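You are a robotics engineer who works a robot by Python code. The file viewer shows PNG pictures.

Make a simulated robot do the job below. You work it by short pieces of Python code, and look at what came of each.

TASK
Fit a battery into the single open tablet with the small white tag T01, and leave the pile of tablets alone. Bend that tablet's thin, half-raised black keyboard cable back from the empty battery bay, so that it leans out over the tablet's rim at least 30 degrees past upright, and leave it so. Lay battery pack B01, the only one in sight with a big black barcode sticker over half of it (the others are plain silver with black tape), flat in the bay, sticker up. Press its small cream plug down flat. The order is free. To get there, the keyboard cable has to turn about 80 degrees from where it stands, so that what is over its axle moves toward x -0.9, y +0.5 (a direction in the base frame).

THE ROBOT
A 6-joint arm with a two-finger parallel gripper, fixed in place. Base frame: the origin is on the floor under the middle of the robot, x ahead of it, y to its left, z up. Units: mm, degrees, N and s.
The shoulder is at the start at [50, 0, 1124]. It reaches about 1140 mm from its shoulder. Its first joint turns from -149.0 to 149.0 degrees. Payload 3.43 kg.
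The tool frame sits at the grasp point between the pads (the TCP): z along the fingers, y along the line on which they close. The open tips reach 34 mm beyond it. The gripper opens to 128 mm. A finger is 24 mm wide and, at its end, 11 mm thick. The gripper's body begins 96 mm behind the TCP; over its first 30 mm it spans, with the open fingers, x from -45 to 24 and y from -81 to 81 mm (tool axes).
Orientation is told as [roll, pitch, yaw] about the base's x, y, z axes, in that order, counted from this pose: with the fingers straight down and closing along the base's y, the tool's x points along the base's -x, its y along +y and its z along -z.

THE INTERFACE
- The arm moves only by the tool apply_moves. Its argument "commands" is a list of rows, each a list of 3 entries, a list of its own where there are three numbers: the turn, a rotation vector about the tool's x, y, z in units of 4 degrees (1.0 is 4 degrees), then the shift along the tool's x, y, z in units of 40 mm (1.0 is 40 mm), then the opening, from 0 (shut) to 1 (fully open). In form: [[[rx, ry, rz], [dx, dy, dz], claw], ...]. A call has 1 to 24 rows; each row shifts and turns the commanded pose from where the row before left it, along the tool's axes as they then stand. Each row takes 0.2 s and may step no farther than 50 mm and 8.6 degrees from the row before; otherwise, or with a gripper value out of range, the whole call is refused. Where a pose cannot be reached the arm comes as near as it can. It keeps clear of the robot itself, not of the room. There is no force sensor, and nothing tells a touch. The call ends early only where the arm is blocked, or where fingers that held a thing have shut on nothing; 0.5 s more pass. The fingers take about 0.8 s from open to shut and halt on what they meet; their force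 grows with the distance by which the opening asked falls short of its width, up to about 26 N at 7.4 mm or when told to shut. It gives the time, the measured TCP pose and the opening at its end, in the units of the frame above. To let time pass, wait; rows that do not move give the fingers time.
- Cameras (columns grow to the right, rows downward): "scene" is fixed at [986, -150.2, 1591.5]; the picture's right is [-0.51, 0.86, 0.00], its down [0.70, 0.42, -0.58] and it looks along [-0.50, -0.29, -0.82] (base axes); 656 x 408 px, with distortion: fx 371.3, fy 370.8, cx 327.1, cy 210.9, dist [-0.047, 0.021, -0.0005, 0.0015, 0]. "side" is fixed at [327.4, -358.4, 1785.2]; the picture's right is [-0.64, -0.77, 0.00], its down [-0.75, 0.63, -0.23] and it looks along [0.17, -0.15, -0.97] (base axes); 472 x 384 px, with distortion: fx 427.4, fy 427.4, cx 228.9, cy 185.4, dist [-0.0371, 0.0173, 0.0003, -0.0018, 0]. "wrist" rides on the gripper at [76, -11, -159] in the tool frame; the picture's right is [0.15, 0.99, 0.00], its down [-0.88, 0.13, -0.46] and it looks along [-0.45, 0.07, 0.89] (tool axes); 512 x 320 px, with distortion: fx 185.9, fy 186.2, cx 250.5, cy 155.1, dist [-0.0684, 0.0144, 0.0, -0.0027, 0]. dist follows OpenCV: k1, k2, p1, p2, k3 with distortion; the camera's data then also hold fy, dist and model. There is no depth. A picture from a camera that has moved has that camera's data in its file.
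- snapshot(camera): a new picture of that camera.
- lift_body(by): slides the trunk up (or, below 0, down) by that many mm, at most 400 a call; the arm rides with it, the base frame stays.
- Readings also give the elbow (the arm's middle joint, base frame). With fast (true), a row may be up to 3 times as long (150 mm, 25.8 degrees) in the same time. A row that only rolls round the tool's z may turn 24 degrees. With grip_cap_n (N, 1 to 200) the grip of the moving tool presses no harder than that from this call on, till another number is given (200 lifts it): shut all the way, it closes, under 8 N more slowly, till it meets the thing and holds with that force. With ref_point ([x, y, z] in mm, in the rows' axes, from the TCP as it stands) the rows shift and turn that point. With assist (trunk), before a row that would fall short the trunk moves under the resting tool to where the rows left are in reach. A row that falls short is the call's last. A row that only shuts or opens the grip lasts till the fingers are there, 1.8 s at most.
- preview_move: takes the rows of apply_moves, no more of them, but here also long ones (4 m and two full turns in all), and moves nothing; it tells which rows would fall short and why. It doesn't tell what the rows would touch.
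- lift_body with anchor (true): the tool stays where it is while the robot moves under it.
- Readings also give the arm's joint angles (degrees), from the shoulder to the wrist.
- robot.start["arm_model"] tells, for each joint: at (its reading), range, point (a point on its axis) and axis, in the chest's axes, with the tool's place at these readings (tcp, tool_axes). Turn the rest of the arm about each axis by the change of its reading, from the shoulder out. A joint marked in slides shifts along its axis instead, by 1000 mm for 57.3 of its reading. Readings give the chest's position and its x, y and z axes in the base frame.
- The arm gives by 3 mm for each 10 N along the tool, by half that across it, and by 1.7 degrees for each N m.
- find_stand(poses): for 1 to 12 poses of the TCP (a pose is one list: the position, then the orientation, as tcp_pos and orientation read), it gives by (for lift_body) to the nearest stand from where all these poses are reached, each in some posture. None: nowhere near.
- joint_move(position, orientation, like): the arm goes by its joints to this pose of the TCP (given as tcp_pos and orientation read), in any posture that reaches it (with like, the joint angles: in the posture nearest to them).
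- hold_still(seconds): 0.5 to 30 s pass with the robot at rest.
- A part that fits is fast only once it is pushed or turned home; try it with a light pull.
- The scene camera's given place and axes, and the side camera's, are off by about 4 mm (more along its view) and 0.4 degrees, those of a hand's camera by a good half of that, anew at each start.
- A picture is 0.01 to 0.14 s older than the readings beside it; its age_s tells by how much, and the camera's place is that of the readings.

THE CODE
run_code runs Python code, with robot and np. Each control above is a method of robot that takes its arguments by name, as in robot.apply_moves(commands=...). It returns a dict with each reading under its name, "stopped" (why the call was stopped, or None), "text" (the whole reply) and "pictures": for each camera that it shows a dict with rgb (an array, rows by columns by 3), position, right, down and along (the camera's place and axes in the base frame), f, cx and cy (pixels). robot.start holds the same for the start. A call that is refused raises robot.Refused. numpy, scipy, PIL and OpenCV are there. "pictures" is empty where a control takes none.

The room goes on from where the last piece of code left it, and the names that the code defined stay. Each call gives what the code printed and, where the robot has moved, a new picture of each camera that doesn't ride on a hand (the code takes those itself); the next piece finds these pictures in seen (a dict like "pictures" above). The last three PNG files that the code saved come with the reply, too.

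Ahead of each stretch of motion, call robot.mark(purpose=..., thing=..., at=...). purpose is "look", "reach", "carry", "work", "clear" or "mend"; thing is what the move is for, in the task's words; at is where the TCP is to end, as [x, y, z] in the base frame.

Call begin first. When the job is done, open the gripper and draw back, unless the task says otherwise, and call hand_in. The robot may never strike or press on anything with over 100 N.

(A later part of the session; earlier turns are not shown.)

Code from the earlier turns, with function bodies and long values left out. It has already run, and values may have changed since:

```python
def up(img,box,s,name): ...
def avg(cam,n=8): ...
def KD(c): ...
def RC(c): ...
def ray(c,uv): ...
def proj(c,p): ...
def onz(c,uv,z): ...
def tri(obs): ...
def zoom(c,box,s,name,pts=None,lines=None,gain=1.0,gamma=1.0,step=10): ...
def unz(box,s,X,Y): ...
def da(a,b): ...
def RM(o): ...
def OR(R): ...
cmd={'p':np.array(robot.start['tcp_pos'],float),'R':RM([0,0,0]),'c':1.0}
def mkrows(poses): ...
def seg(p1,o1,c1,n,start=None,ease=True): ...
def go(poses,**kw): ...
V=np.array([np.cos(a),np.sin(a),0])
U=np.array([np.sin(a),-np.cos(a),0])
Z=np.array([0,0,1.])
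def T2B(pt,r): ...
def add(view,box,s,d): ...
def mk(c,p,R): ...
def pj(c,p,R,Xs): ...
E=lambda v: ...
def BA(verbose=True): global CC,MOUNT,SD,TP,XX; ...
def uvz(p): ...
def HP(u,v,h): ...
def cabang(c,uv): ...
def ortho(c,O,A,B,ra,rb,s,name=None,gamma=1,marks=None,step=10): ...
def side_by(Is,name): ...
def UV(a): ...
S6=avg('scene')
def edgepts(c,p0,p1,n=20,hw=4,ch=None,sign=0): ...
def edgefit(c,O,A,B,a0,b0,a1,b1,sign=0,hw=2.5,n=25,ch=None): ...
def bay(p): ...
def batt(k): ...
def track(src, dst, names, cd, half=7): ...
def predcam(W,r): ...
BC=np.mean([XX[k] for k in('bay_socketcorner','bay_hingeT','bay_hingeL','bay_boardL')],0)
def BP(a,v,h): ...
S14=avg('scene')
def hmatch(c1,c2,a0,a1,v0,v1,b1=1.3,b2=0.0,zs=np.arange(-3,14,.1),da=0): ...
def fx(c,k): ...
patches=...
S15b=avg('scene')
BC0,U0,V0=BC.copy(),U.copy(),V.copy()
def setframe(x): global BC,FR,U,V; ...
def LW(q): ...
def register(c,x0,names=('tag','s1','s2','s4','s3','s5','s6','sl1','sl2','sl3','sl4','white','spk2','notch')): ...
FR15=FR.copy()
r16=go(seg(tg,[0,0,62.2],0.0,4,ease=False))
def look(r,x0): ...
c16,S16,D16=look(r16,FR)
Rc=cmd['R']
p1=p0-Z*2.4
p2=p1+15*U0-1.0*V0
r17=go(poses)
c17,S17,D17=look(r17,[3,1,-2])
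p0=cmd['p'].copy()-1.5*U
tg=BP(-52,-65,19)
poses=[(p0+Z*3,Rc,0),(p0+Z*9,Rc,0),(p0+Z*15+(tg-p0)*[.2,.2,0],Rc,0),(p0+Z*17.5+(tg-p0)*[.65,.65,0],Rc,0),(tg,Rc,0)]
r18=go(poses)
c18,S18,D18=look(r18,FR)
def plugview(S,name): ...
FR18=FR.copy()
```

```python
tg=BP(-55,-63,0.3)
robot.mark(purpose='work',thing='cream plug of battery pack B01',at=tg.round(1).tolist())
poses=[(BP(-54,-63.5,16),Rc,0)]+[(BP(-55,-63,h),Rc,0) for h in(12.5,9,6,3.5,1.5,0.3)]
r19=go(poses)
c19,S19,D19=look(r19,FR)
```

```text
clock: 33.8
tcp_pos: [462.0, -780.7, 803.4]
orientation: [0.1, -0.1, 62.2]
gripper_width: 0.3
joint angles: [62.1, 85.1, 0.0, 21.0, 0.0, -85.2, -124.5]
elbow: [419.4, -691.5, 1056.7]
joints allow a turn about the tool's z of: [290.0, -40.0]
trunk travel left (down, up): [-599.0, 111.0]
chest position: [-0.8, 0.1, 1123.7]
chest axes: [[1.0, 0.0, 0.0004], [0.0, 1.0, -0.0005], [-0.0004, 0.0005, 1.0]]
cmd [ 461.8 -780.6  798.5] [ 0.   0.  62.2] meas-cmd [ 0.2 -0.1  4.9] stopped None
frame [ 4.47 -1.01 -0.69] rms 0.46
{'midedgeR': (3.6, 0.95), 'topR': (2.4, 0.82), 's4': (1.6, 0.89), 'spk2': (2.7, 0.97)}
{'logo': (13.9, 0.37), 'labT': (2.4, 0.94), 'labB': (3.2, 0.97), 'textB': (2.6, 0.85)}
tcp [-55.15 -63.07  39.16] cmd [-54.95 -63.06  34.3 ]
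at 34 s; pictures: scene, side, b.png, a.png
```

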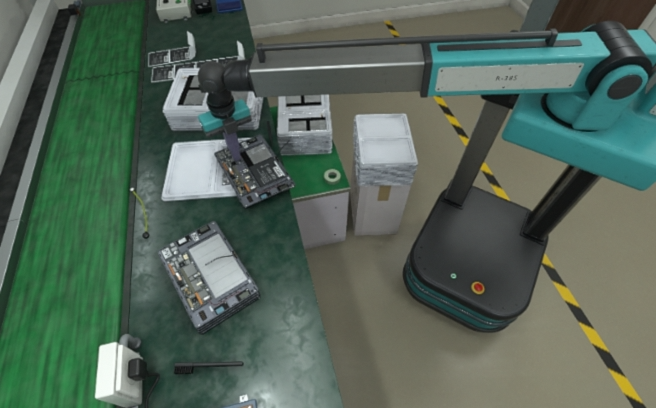

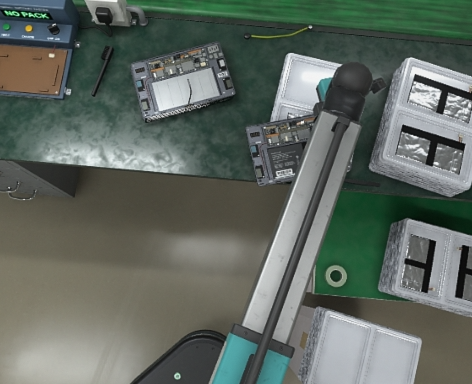

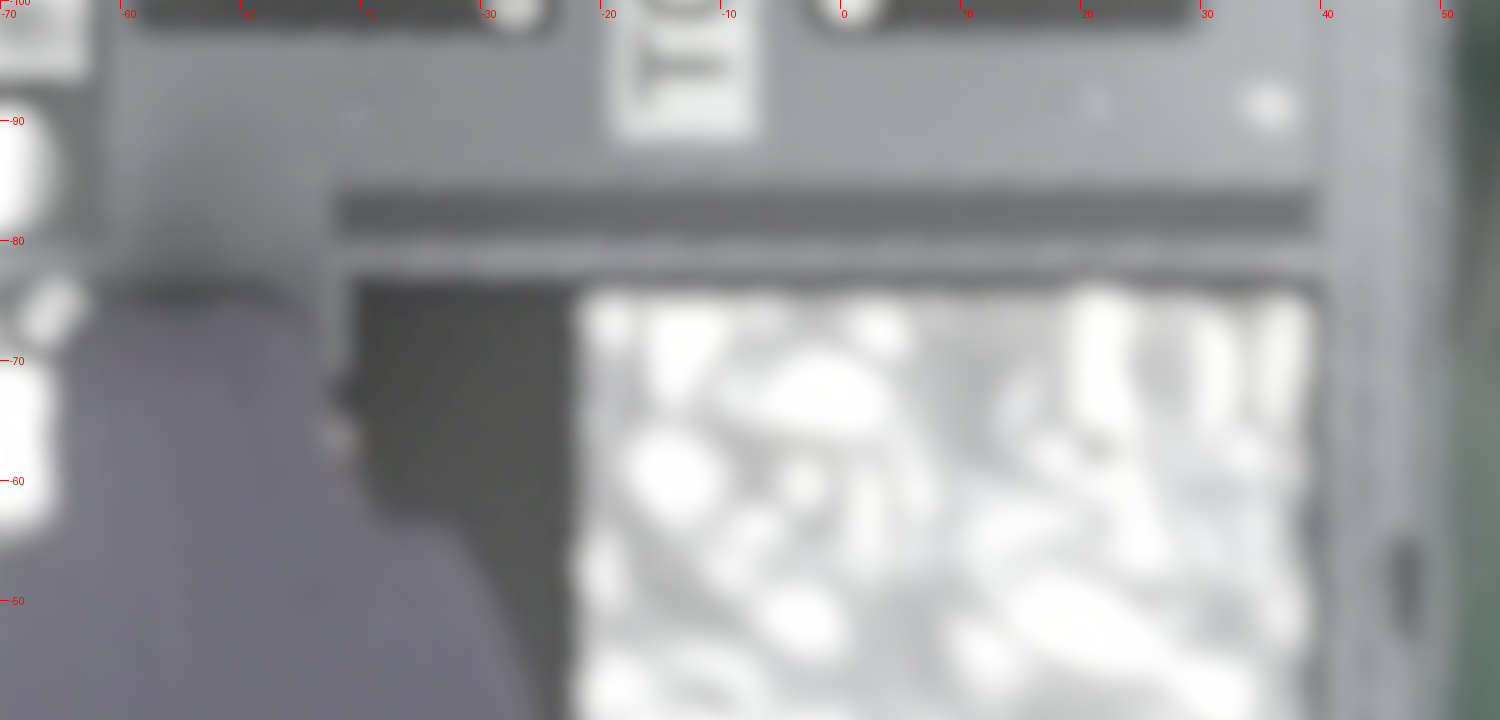

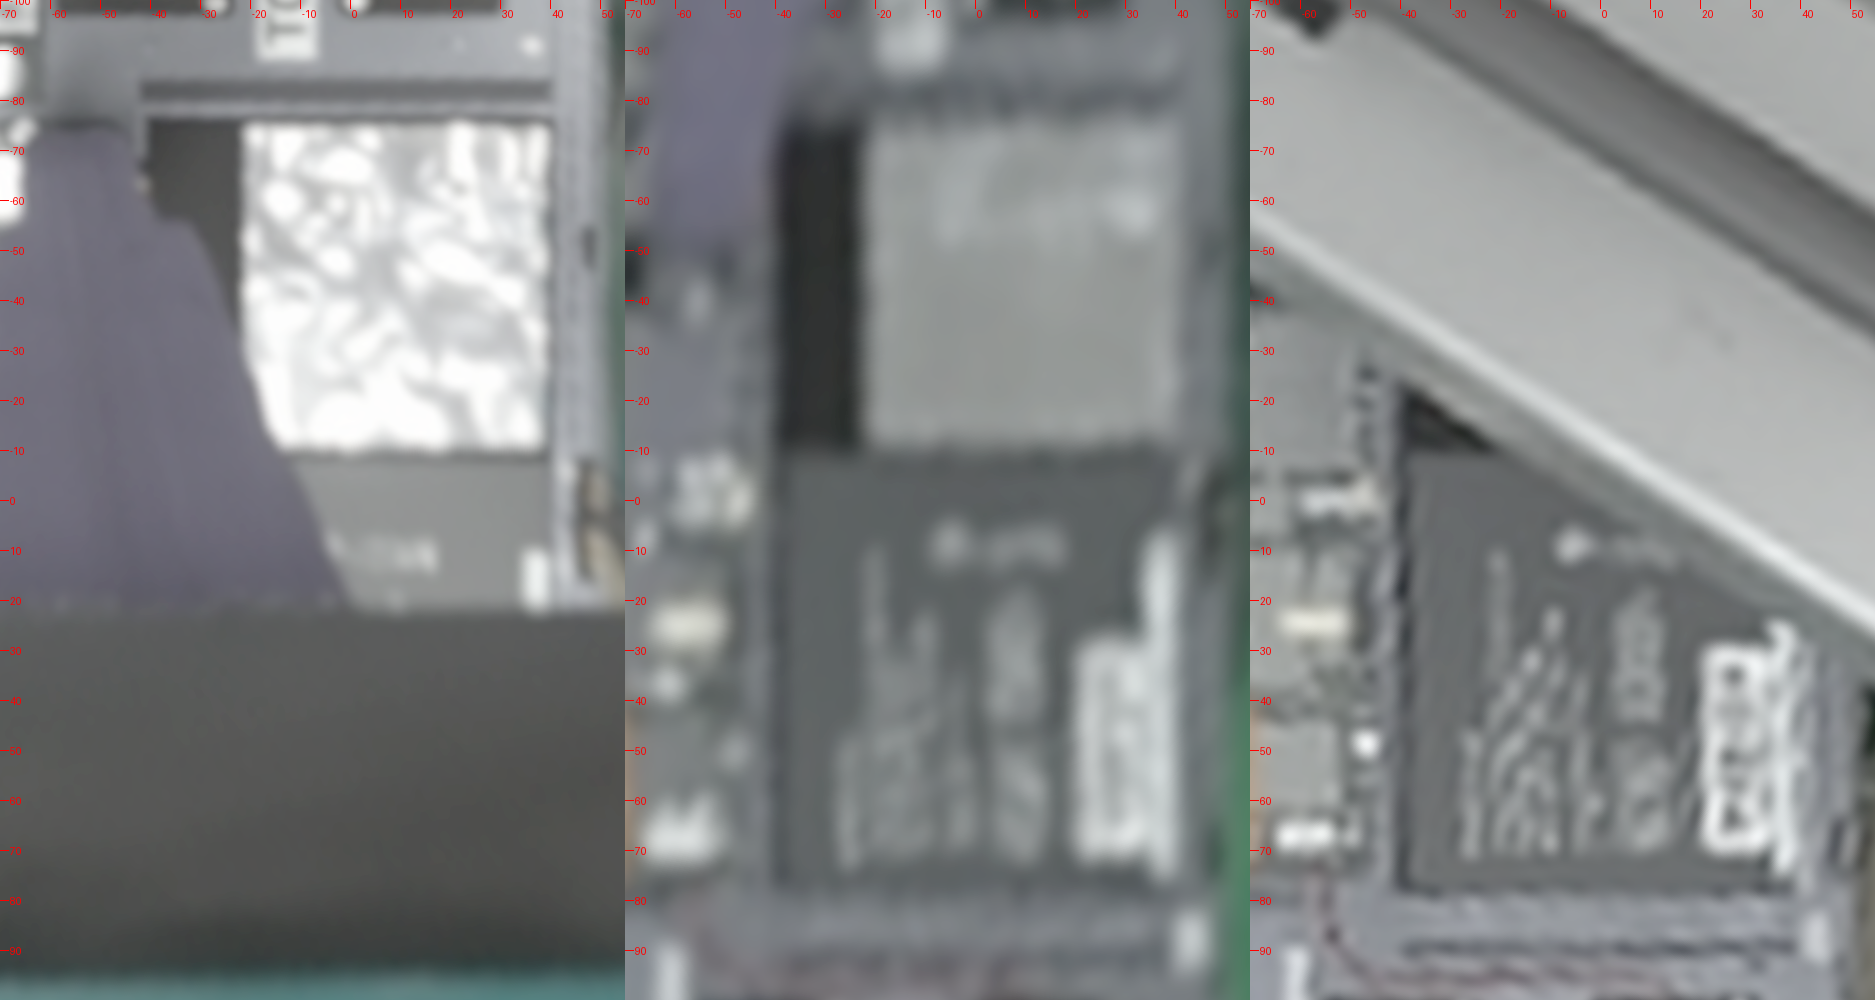

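```python
tg=cmd['p']-Z*2.2
robot.mark(purpose='work',thing='cream plug of battery pack B01',at=tg.round(1).tolist())
r20=go([(cmd['p']-Z*1.2,Rc,0),(tg,Rc,0)])
c20,S20,D20=look(r20,FR)
d=np.abs(S20['rgb'].astype(float)-S18['rgb']).mean(2)
dd=dict(S20);dd['rgb']=np.repeat(np.clip(d*6,0,255).astype(np.uint8)[...,None],3,2);zoom(dd,(200,125,305,220),8,'c.png')
```

```text
clock: 34.4
tcp_pos: [461.9, -780.7, 803.3]
orientation: [0.0, 0.0, 62.2]
gripper_width: 0.3
joint angles: [62.2, 85.1, 0.0, 21.0, 0.1, -85.2, -124.5]
elbow: [419.4, -691.5, 1056.7]
joints allow a turn about the tool's z of: [290.0, -40.0]
trunk travel left (down, up): [-599.0, 111.0]
chest position: [-1.7, -0.3, 1125.0]
chest axes: [[1.0, 0.0, 0.0006], [0.0, 1.0, -0.0007], [-0.0006, 0.0007, 1.0]]
cmd [ 461.8 -780.6  796.3] [ 0.   0.  62.2] meas-cmd [ 0.1 -0.1  7. ] stopped None
frame [ 4.46 -1.1  -0.69] rms 0.46
{'midedgeR': (3.5, 0.96), 'topR': (2.4, 0.78), 's4': (1.6, 0.91), 'spk2': (2.6, 0.98)}
{'logo': (13.9, 0.35), 'labT': (2.5, 0.94), 'labB': (3.3, 0.97), 'textB': (2.7, 0.85)}
tcp [-55.06 -63.03  39.06] cmd [-54.94 -62.97  32.1 ]
at 34 s; pictures: scene, side, b.png, a.png, c.png
```

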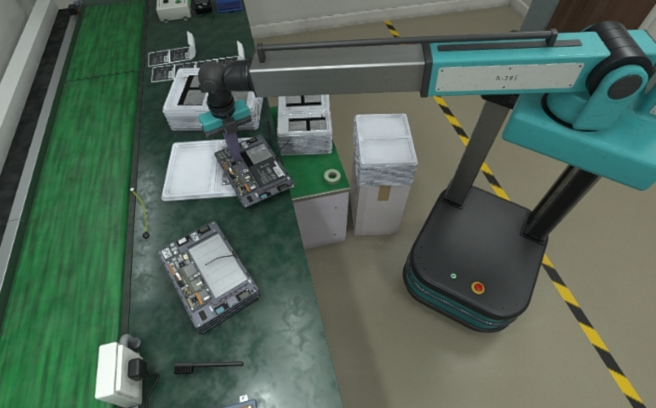

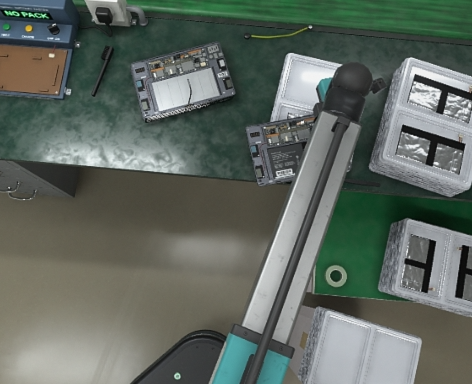

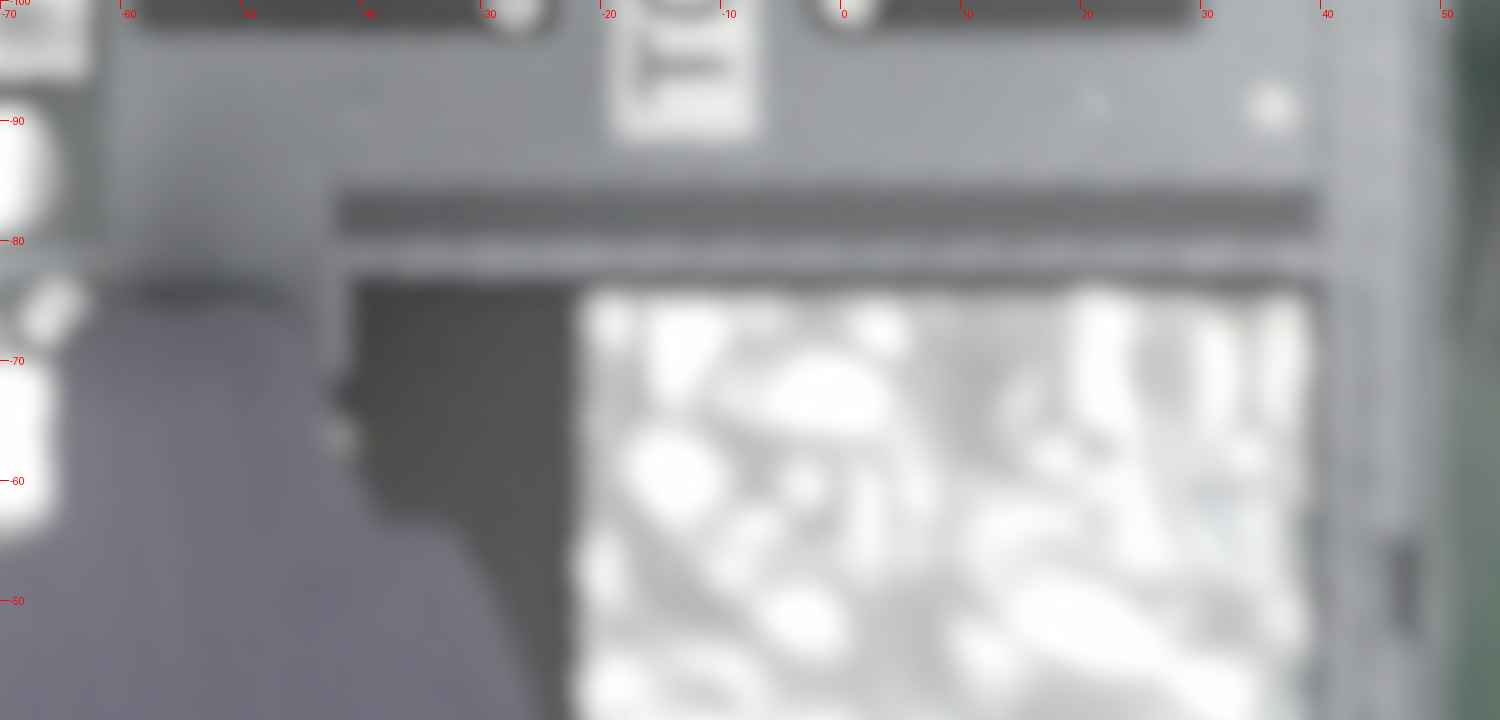

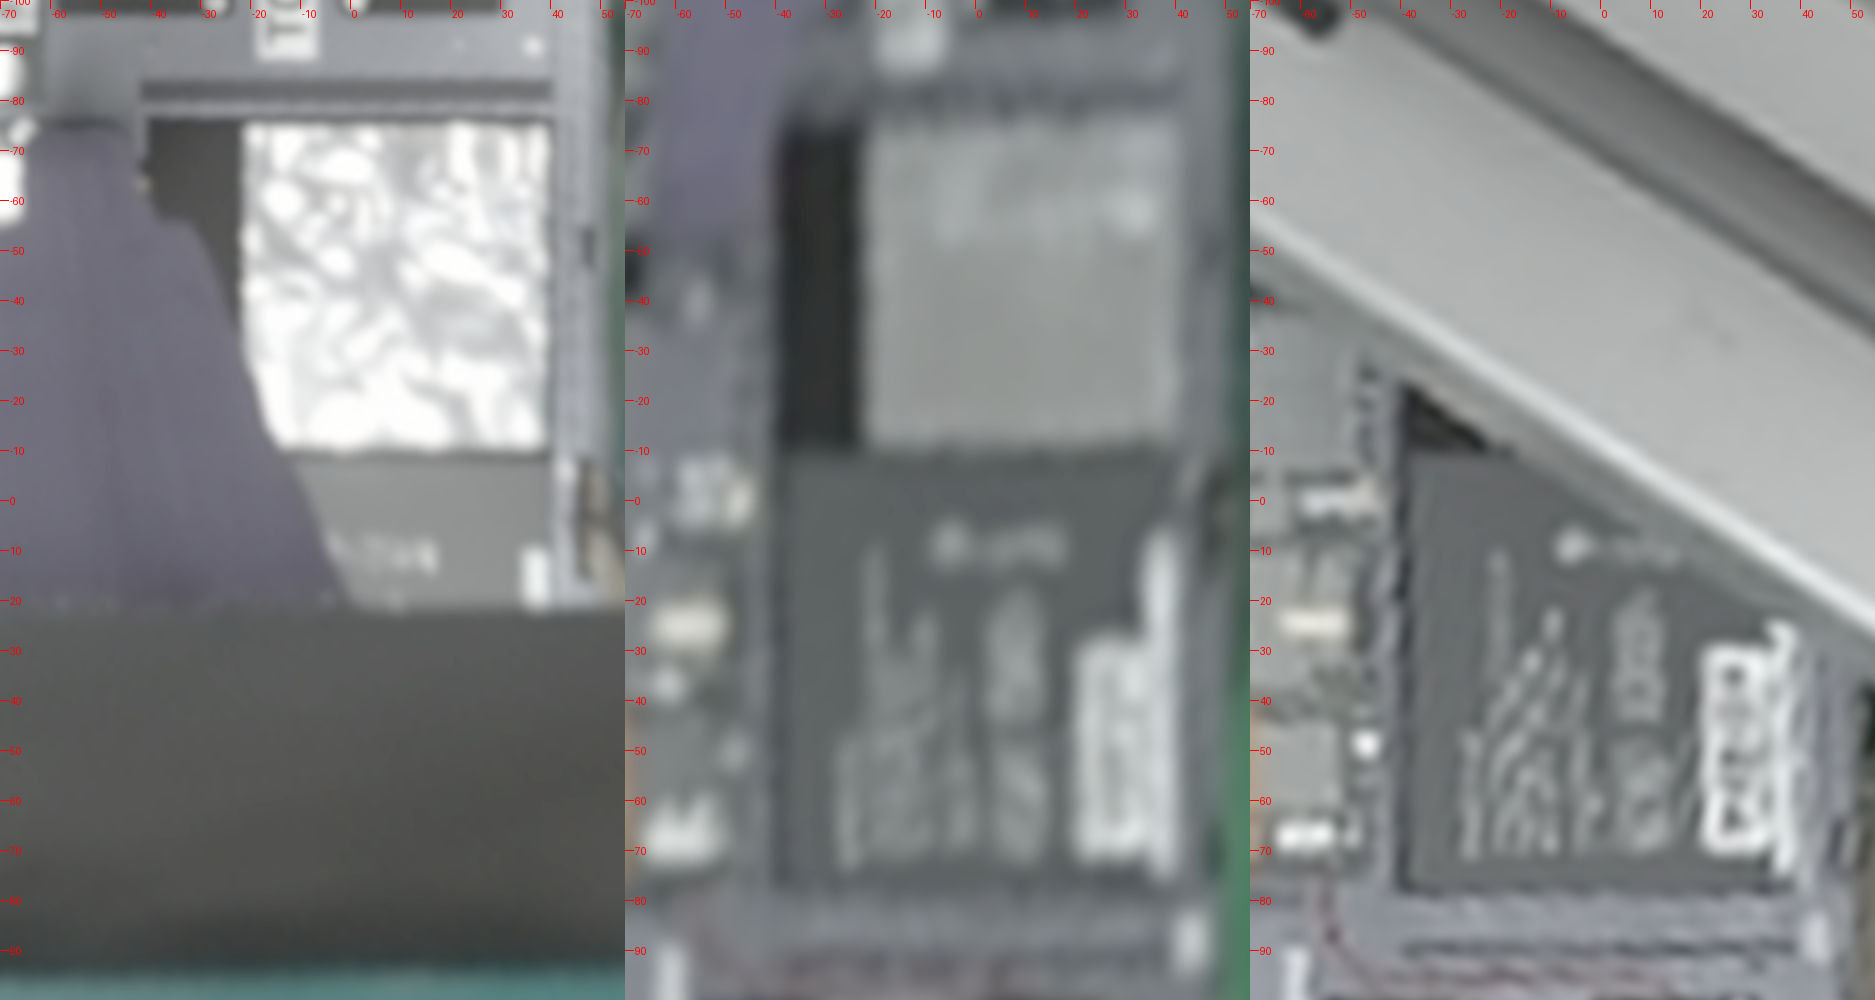

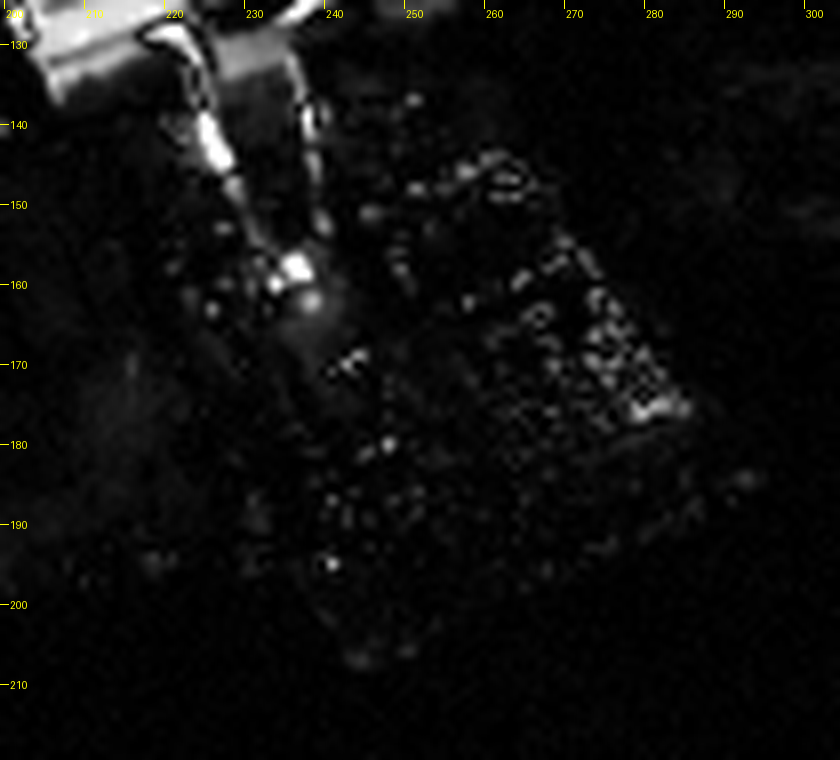

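```python
tg=BP(5,-42,65)
robot.mark(purpose='clear',thing='cream plug of battery pack B01',at=tg.round(1).tolist())
poses=[(BP(-55,-63,h),Rc,0) for h in(2,8,16)]+[(BP(-52,-62,27),Rc,0),(BP(-42,-58.5,39),Rc,.3),(BP(-25,-52.5,51),Rc,.6),(BP(-7,-46,60),Rc,.85),(tg,Rc,1.0)]
r21=go(poses,grip_cap_n=200)
c21,S21,D21=look(r21,FR)
print({k:hmatch(c21,fx(S21,'S'),*p) for k,p in patches.items()})
plugview([(S6,[0,0,0]),(S14,[2.53,-.45,-.12]),(S15b,FR15),(S21,FR.copy())],'c.png')
```

```text
clock: 36.4
tcp_pos: [418.9, -733.2, 864.5]
orientation: [-0.4, 0.1, 62.3]
gripper_width: 128.0
joint angles: [63.3, 89.0, 0.0, 17.2, 0.1, -88.6, -125.6]
elbow: [373.6, -639.9, 1110.5]
joints allow a turn about the tool's z of: [290.0, -40.0]
trunk travel left (down, up): [-599.0, 111.0]
chest position: [-0.2, -0.5, 1123.6]
chest axes: [[1.0, 0.0, 0.0002], [0.0, 1.0, 0.0], [-0.0002, 0.0, 1.0]]
cmd [ 419.3 -733.4  863.2] [ 0.   0.  62.2] meas-cmd [-0.4  0.2  1.3] stopped None
frame [ 3.87 -0.23 -0.58] rms 0.34
{'midedgeR': (3.2, 0.93), 'topR': (2.4, 0.93), 's4': (2.2, 0.85), 'spk2': (2.9, 0.97)}
{'logo': (2.9, 0.97), 'labT': (2.4, 0.99), 'labB': (1.8, 0.97), 'textB': (1.8, 0.88)}
tcp [  6.14 -42.87 100.26] cmd [  5.67 -42.86  99.  ]
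{'logo': (4.1, 0.93), 'midedgeL': (3.4, 0.99), 'midedgeR': (3.2, 0.93), 'bar': (3.2, 0.99), 'labT': (3.8, 0.99), 'labB': (3.3, 0.97), 'textB': (2.8, 0.89), 'topL': (1.7, 0.94), 'topR': (2.4, 0.93), 'tag': (3.5, 0.95), 's4': (2.2, 0.85), 'spk2': (2.9, 0.97)}
at 36 s; pictures: scene, side, b.png, a.png, c.png
```

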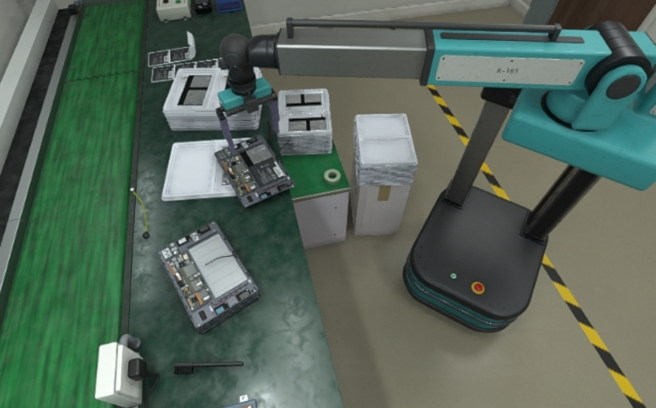

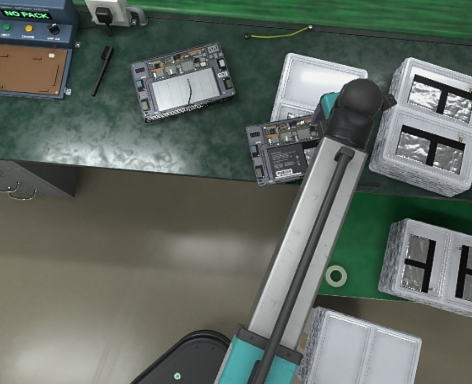

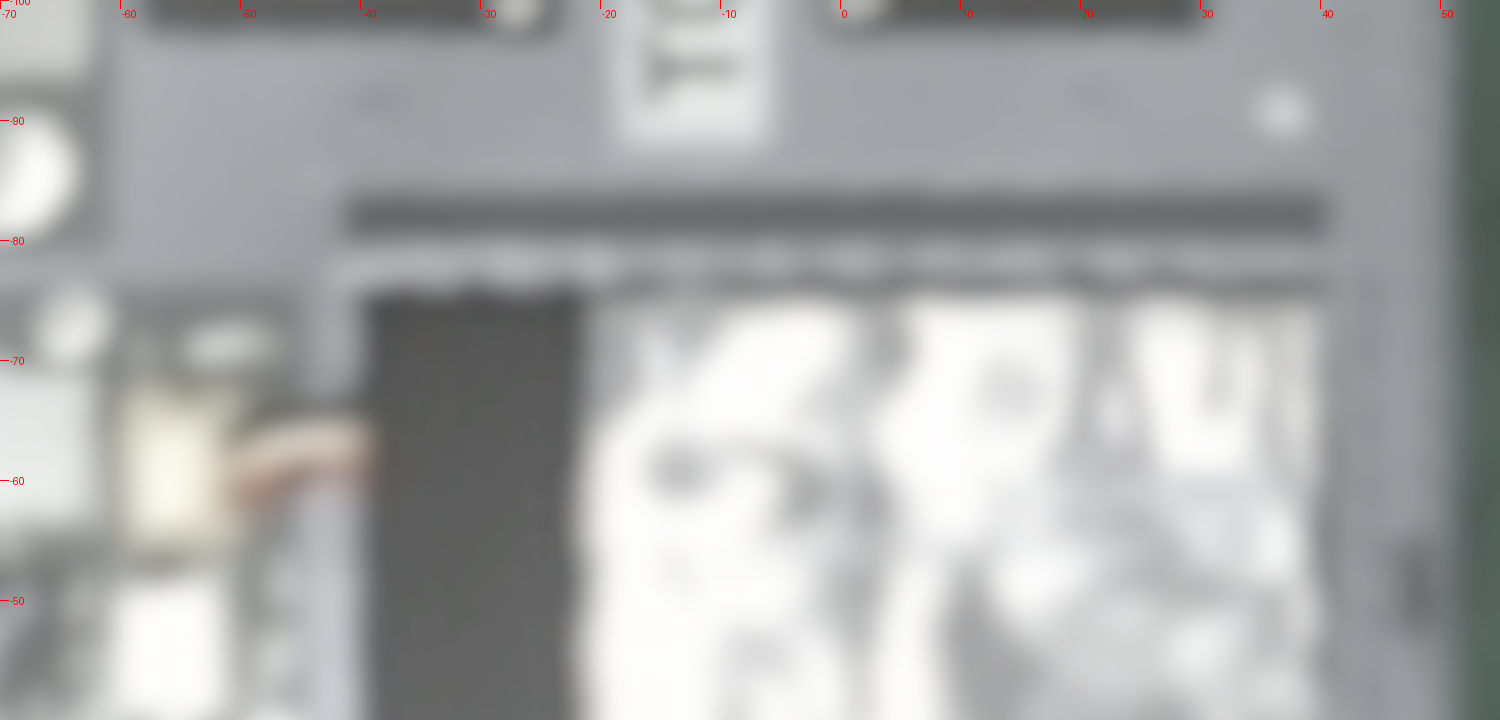

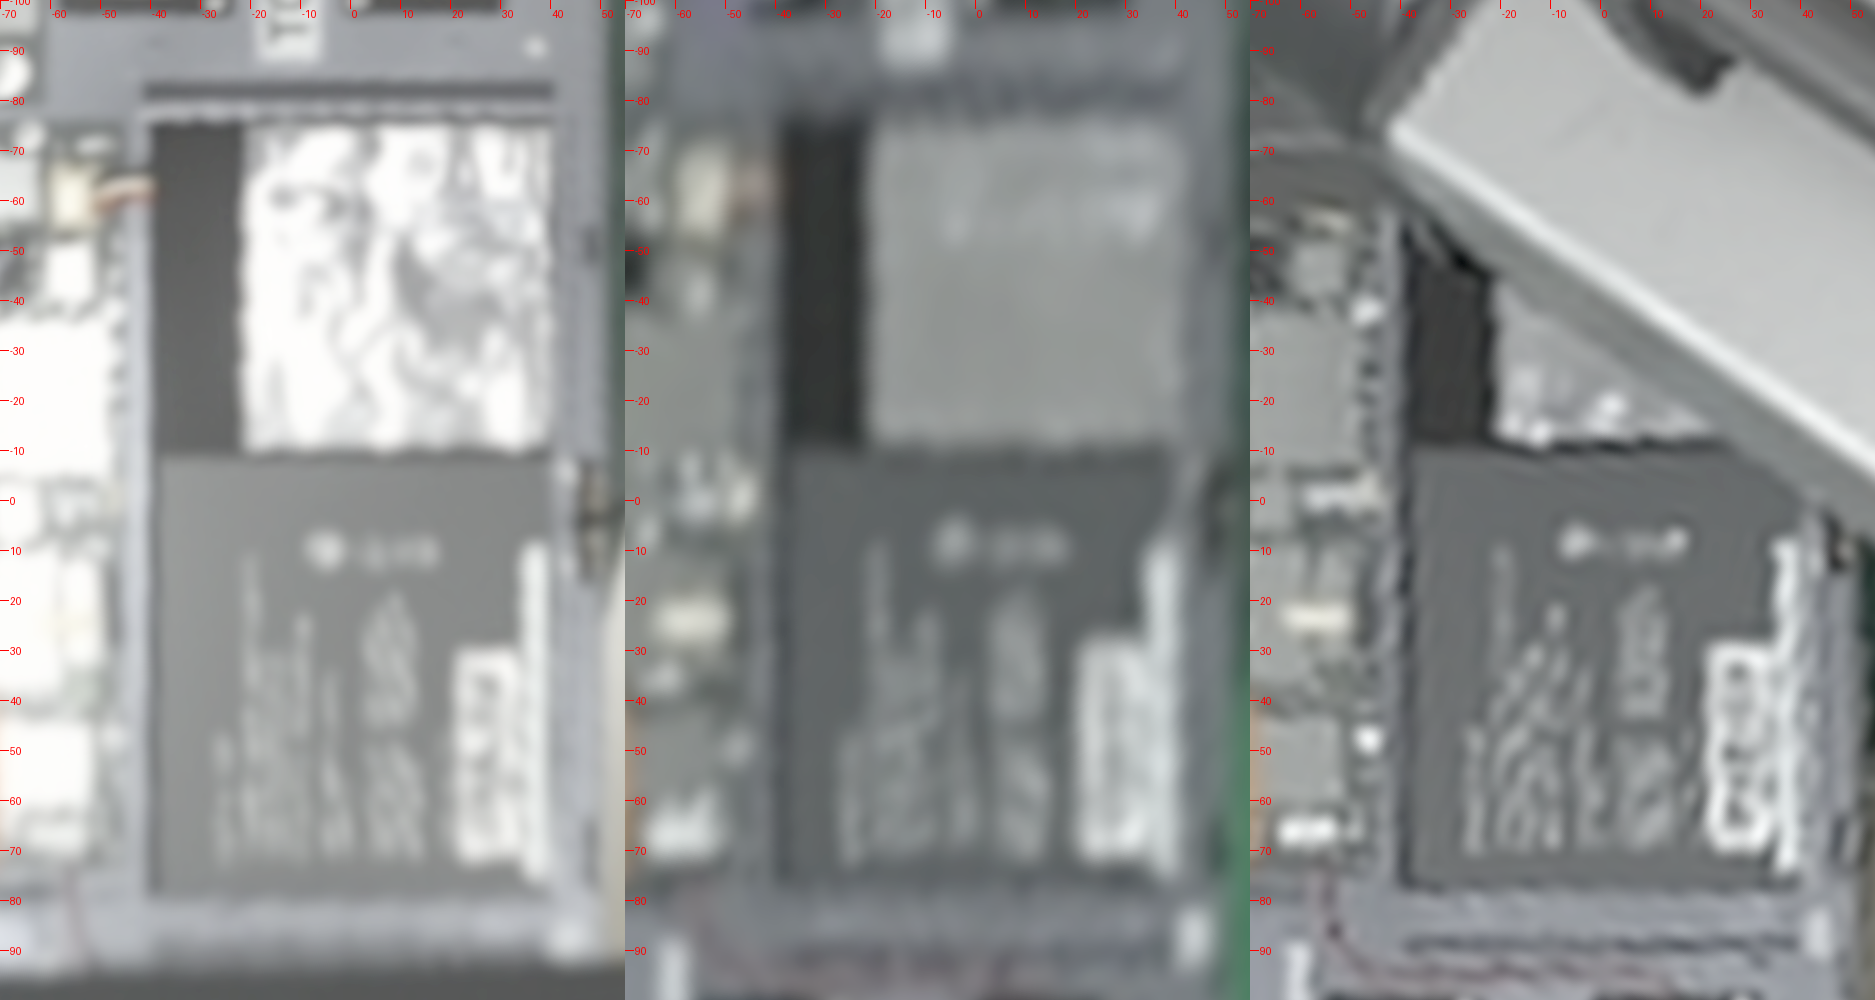

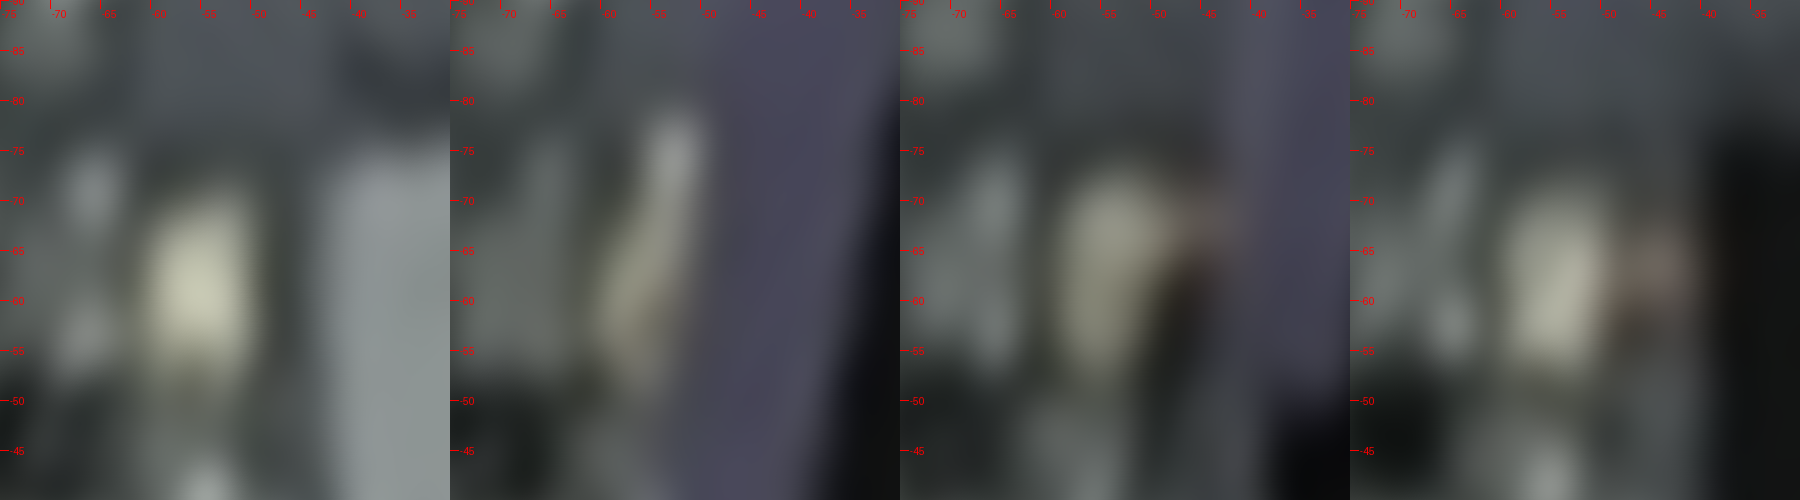

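```python
d=np.abs(S21['rgb'].astype(float)-S18['rgb']).mean(2)
dd=dict(S21);dd['rgb']=np.repeat(np.clip(d*6,0,255).astype(np.uint8)[...,None],3,2);zoom(dd,(200,125,305,220),8,'c.png')
zoom(c21,(160,30,360,200),7,'a.png',gamma=.7)
zoom(S21,(255,125,305,175),16,'b.png',gamma=.7,step=5)
print('plug',hmatch(c21,fx(S21,'S'),-61,-49,-72,-51),'wire',hmatch(c21,fx(S21,'S'),-50,-41,-70,-55))
print('bare socket');keep=FR.copy();setframe([0,0,0]);print(hmatch(CC['W3'],fx(S6,'S'),-61,-49,-72,-51));setframe(keep)
```

```text
plug (5.5, 0.83) wire (5.6, 0.72)
bare socket
(3.1, 0.94)
at 36 s; pictures: c.png, a.png, b.png
```

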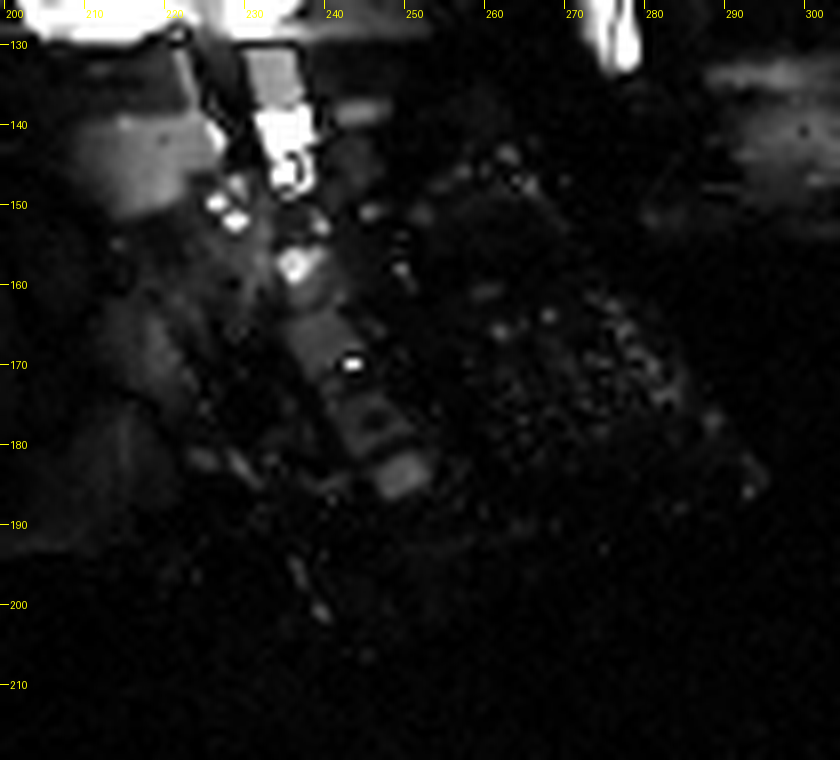

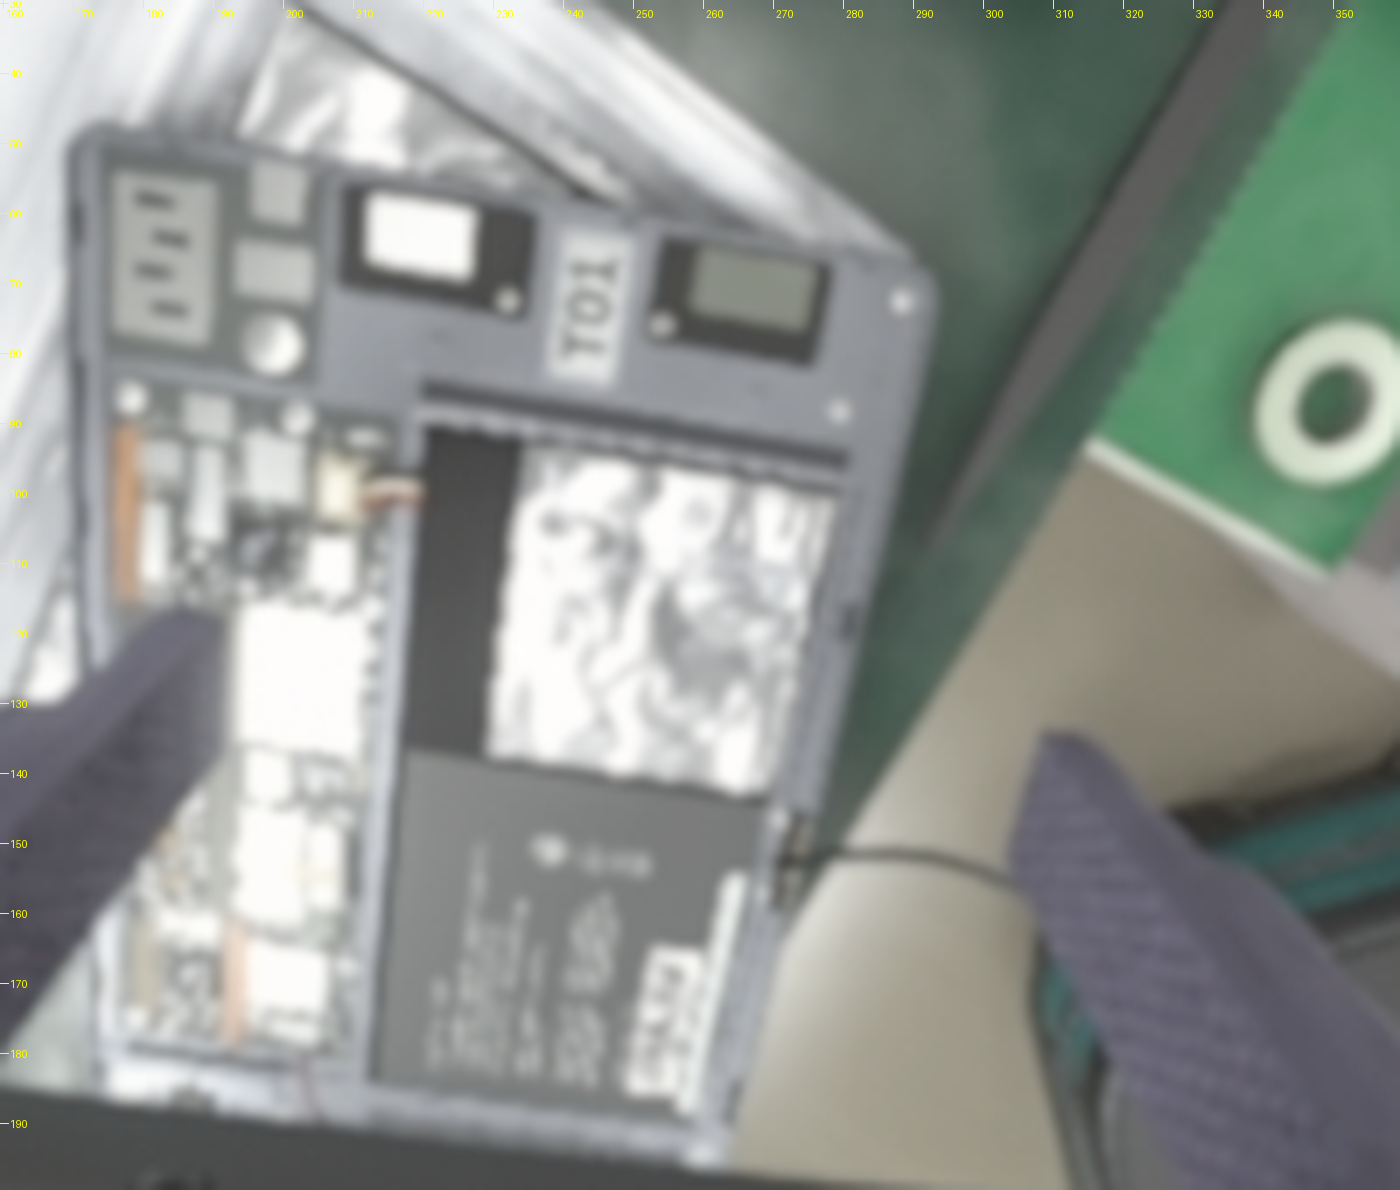

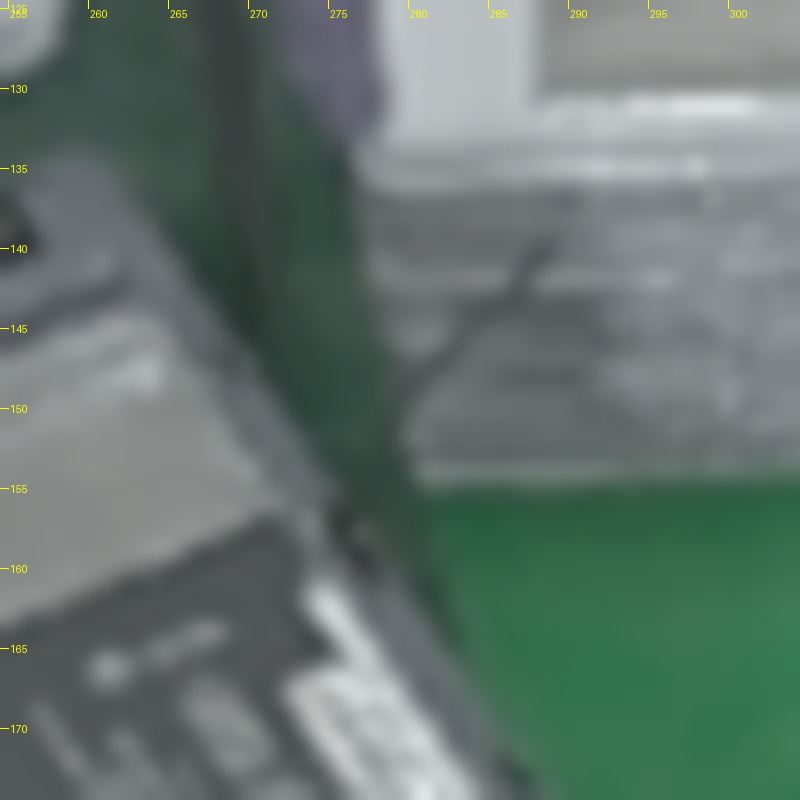

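```python
tg=np.array([300.,-680,955])
robot.mark(purpose='clear',thing='tablet T01',at=tg.tolist())
poses=seg(tg,[0,0,62.2],1.0,6);poses=[(p+Z*14*np.sin(np.pi*(i+1)/6),R,c) for i,(p,R,c) in enumerate(poses)]
r22=go(poses)
W22,S22,D22=avg('wrist'),avg('scene'),avg('side');c22=predcam(W22,r22);setframe([4.3,-0.8,-0.6])
print({k:hmatch(fx(D22,'D'),fx(S22,'S'),*p,b1=.7) for k,p in patches.items()})
print({k:hmatch(c22,fx(S22,'S'),*p,b1=.7) for k,p in patches.items()})
print('plug',hmatch(fx(D22,'D'),fx(S22,'S'),-61,-49,-72,-51,b1=.7),hmatch(c22,fx(S22,'S'),-61,-49,-72,-51,b1=.7))
zoom(c22,(100,20,280,180),8,'a.png',gamma=.7)
zoom(D22,(235,100,360,215),10,'b.png',gamma=.7)
side_by([ortho(k,BC+Z*3,-U,V,(-75,-25),(-85,-40),9,step=5)[0] for k in(c21,c22,fx(S22,'S'),fx(D22,'D'))],'c.png')
```

```text
clock: 38.1
tcp_pos: [299.4, -679.8, 955.4]
orientation: [-0.4, 0.1, 62.3]
gripper_width: 128.0
joint angles: [69.9, 96.1, 0.0, 11.8, 0.1, -95.8, -132.2]
elbow: [263.7, -583.3, 1187.2]
joints allow a turn about the tool's z of: [300.0, -40.0]
trunk travel left (down, up): [-599.0, 111.0]
chest position: [-0.1, -0.6, 1123.6]
chest axes: [[1.0, 0.0, 0.0001], [0.0, 1.0, 0.0001], [-0.0001, -0.0001, 1.0]]
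cmd [ 300. -680.  955.] [ 0.   0.  62.2] meas-cmd [-0.6  0.2  0.4] stopped None
{'logo': (2.8, 0.97), 'midedgeL': (1.4, 0.94), 'midedgeR': (0.4, 0.98), 'bar': (1.4, 0.99), 'labT': (2.4, 0.99), 'labB': (1.9, 0.97), 'textB': (1.9, 0.9), 'topL': (1.6, 0.9), 'topR': (2.2, 0.84), 'tag': (2.6, 0.95), 's4': (2.8, 0.63), 'spk2': (0.2, 0.76)}
{'logo': (13.9, 0.28), 'midedgeL': (2.7, 0.99), 'midedgeR': (3.3, 0.98), 'bar': (3.0, 0.96), 'labT': (5.0, 0.84), 'labB': (2.5, 0.95), 'textB': (6.5, 0.4), 'topL': (-0.3, 0.98), 'topR': (1.6, 0.95), 'tag': (3.0, 0.96), 's4': (1.7, 0.8), 'spk2': (2.3, 0.98)}
plug (3.1, 0.91) (4.1, 0.84)
at 38 s; pictures: scene, side, a.png, b.png, c.png
```

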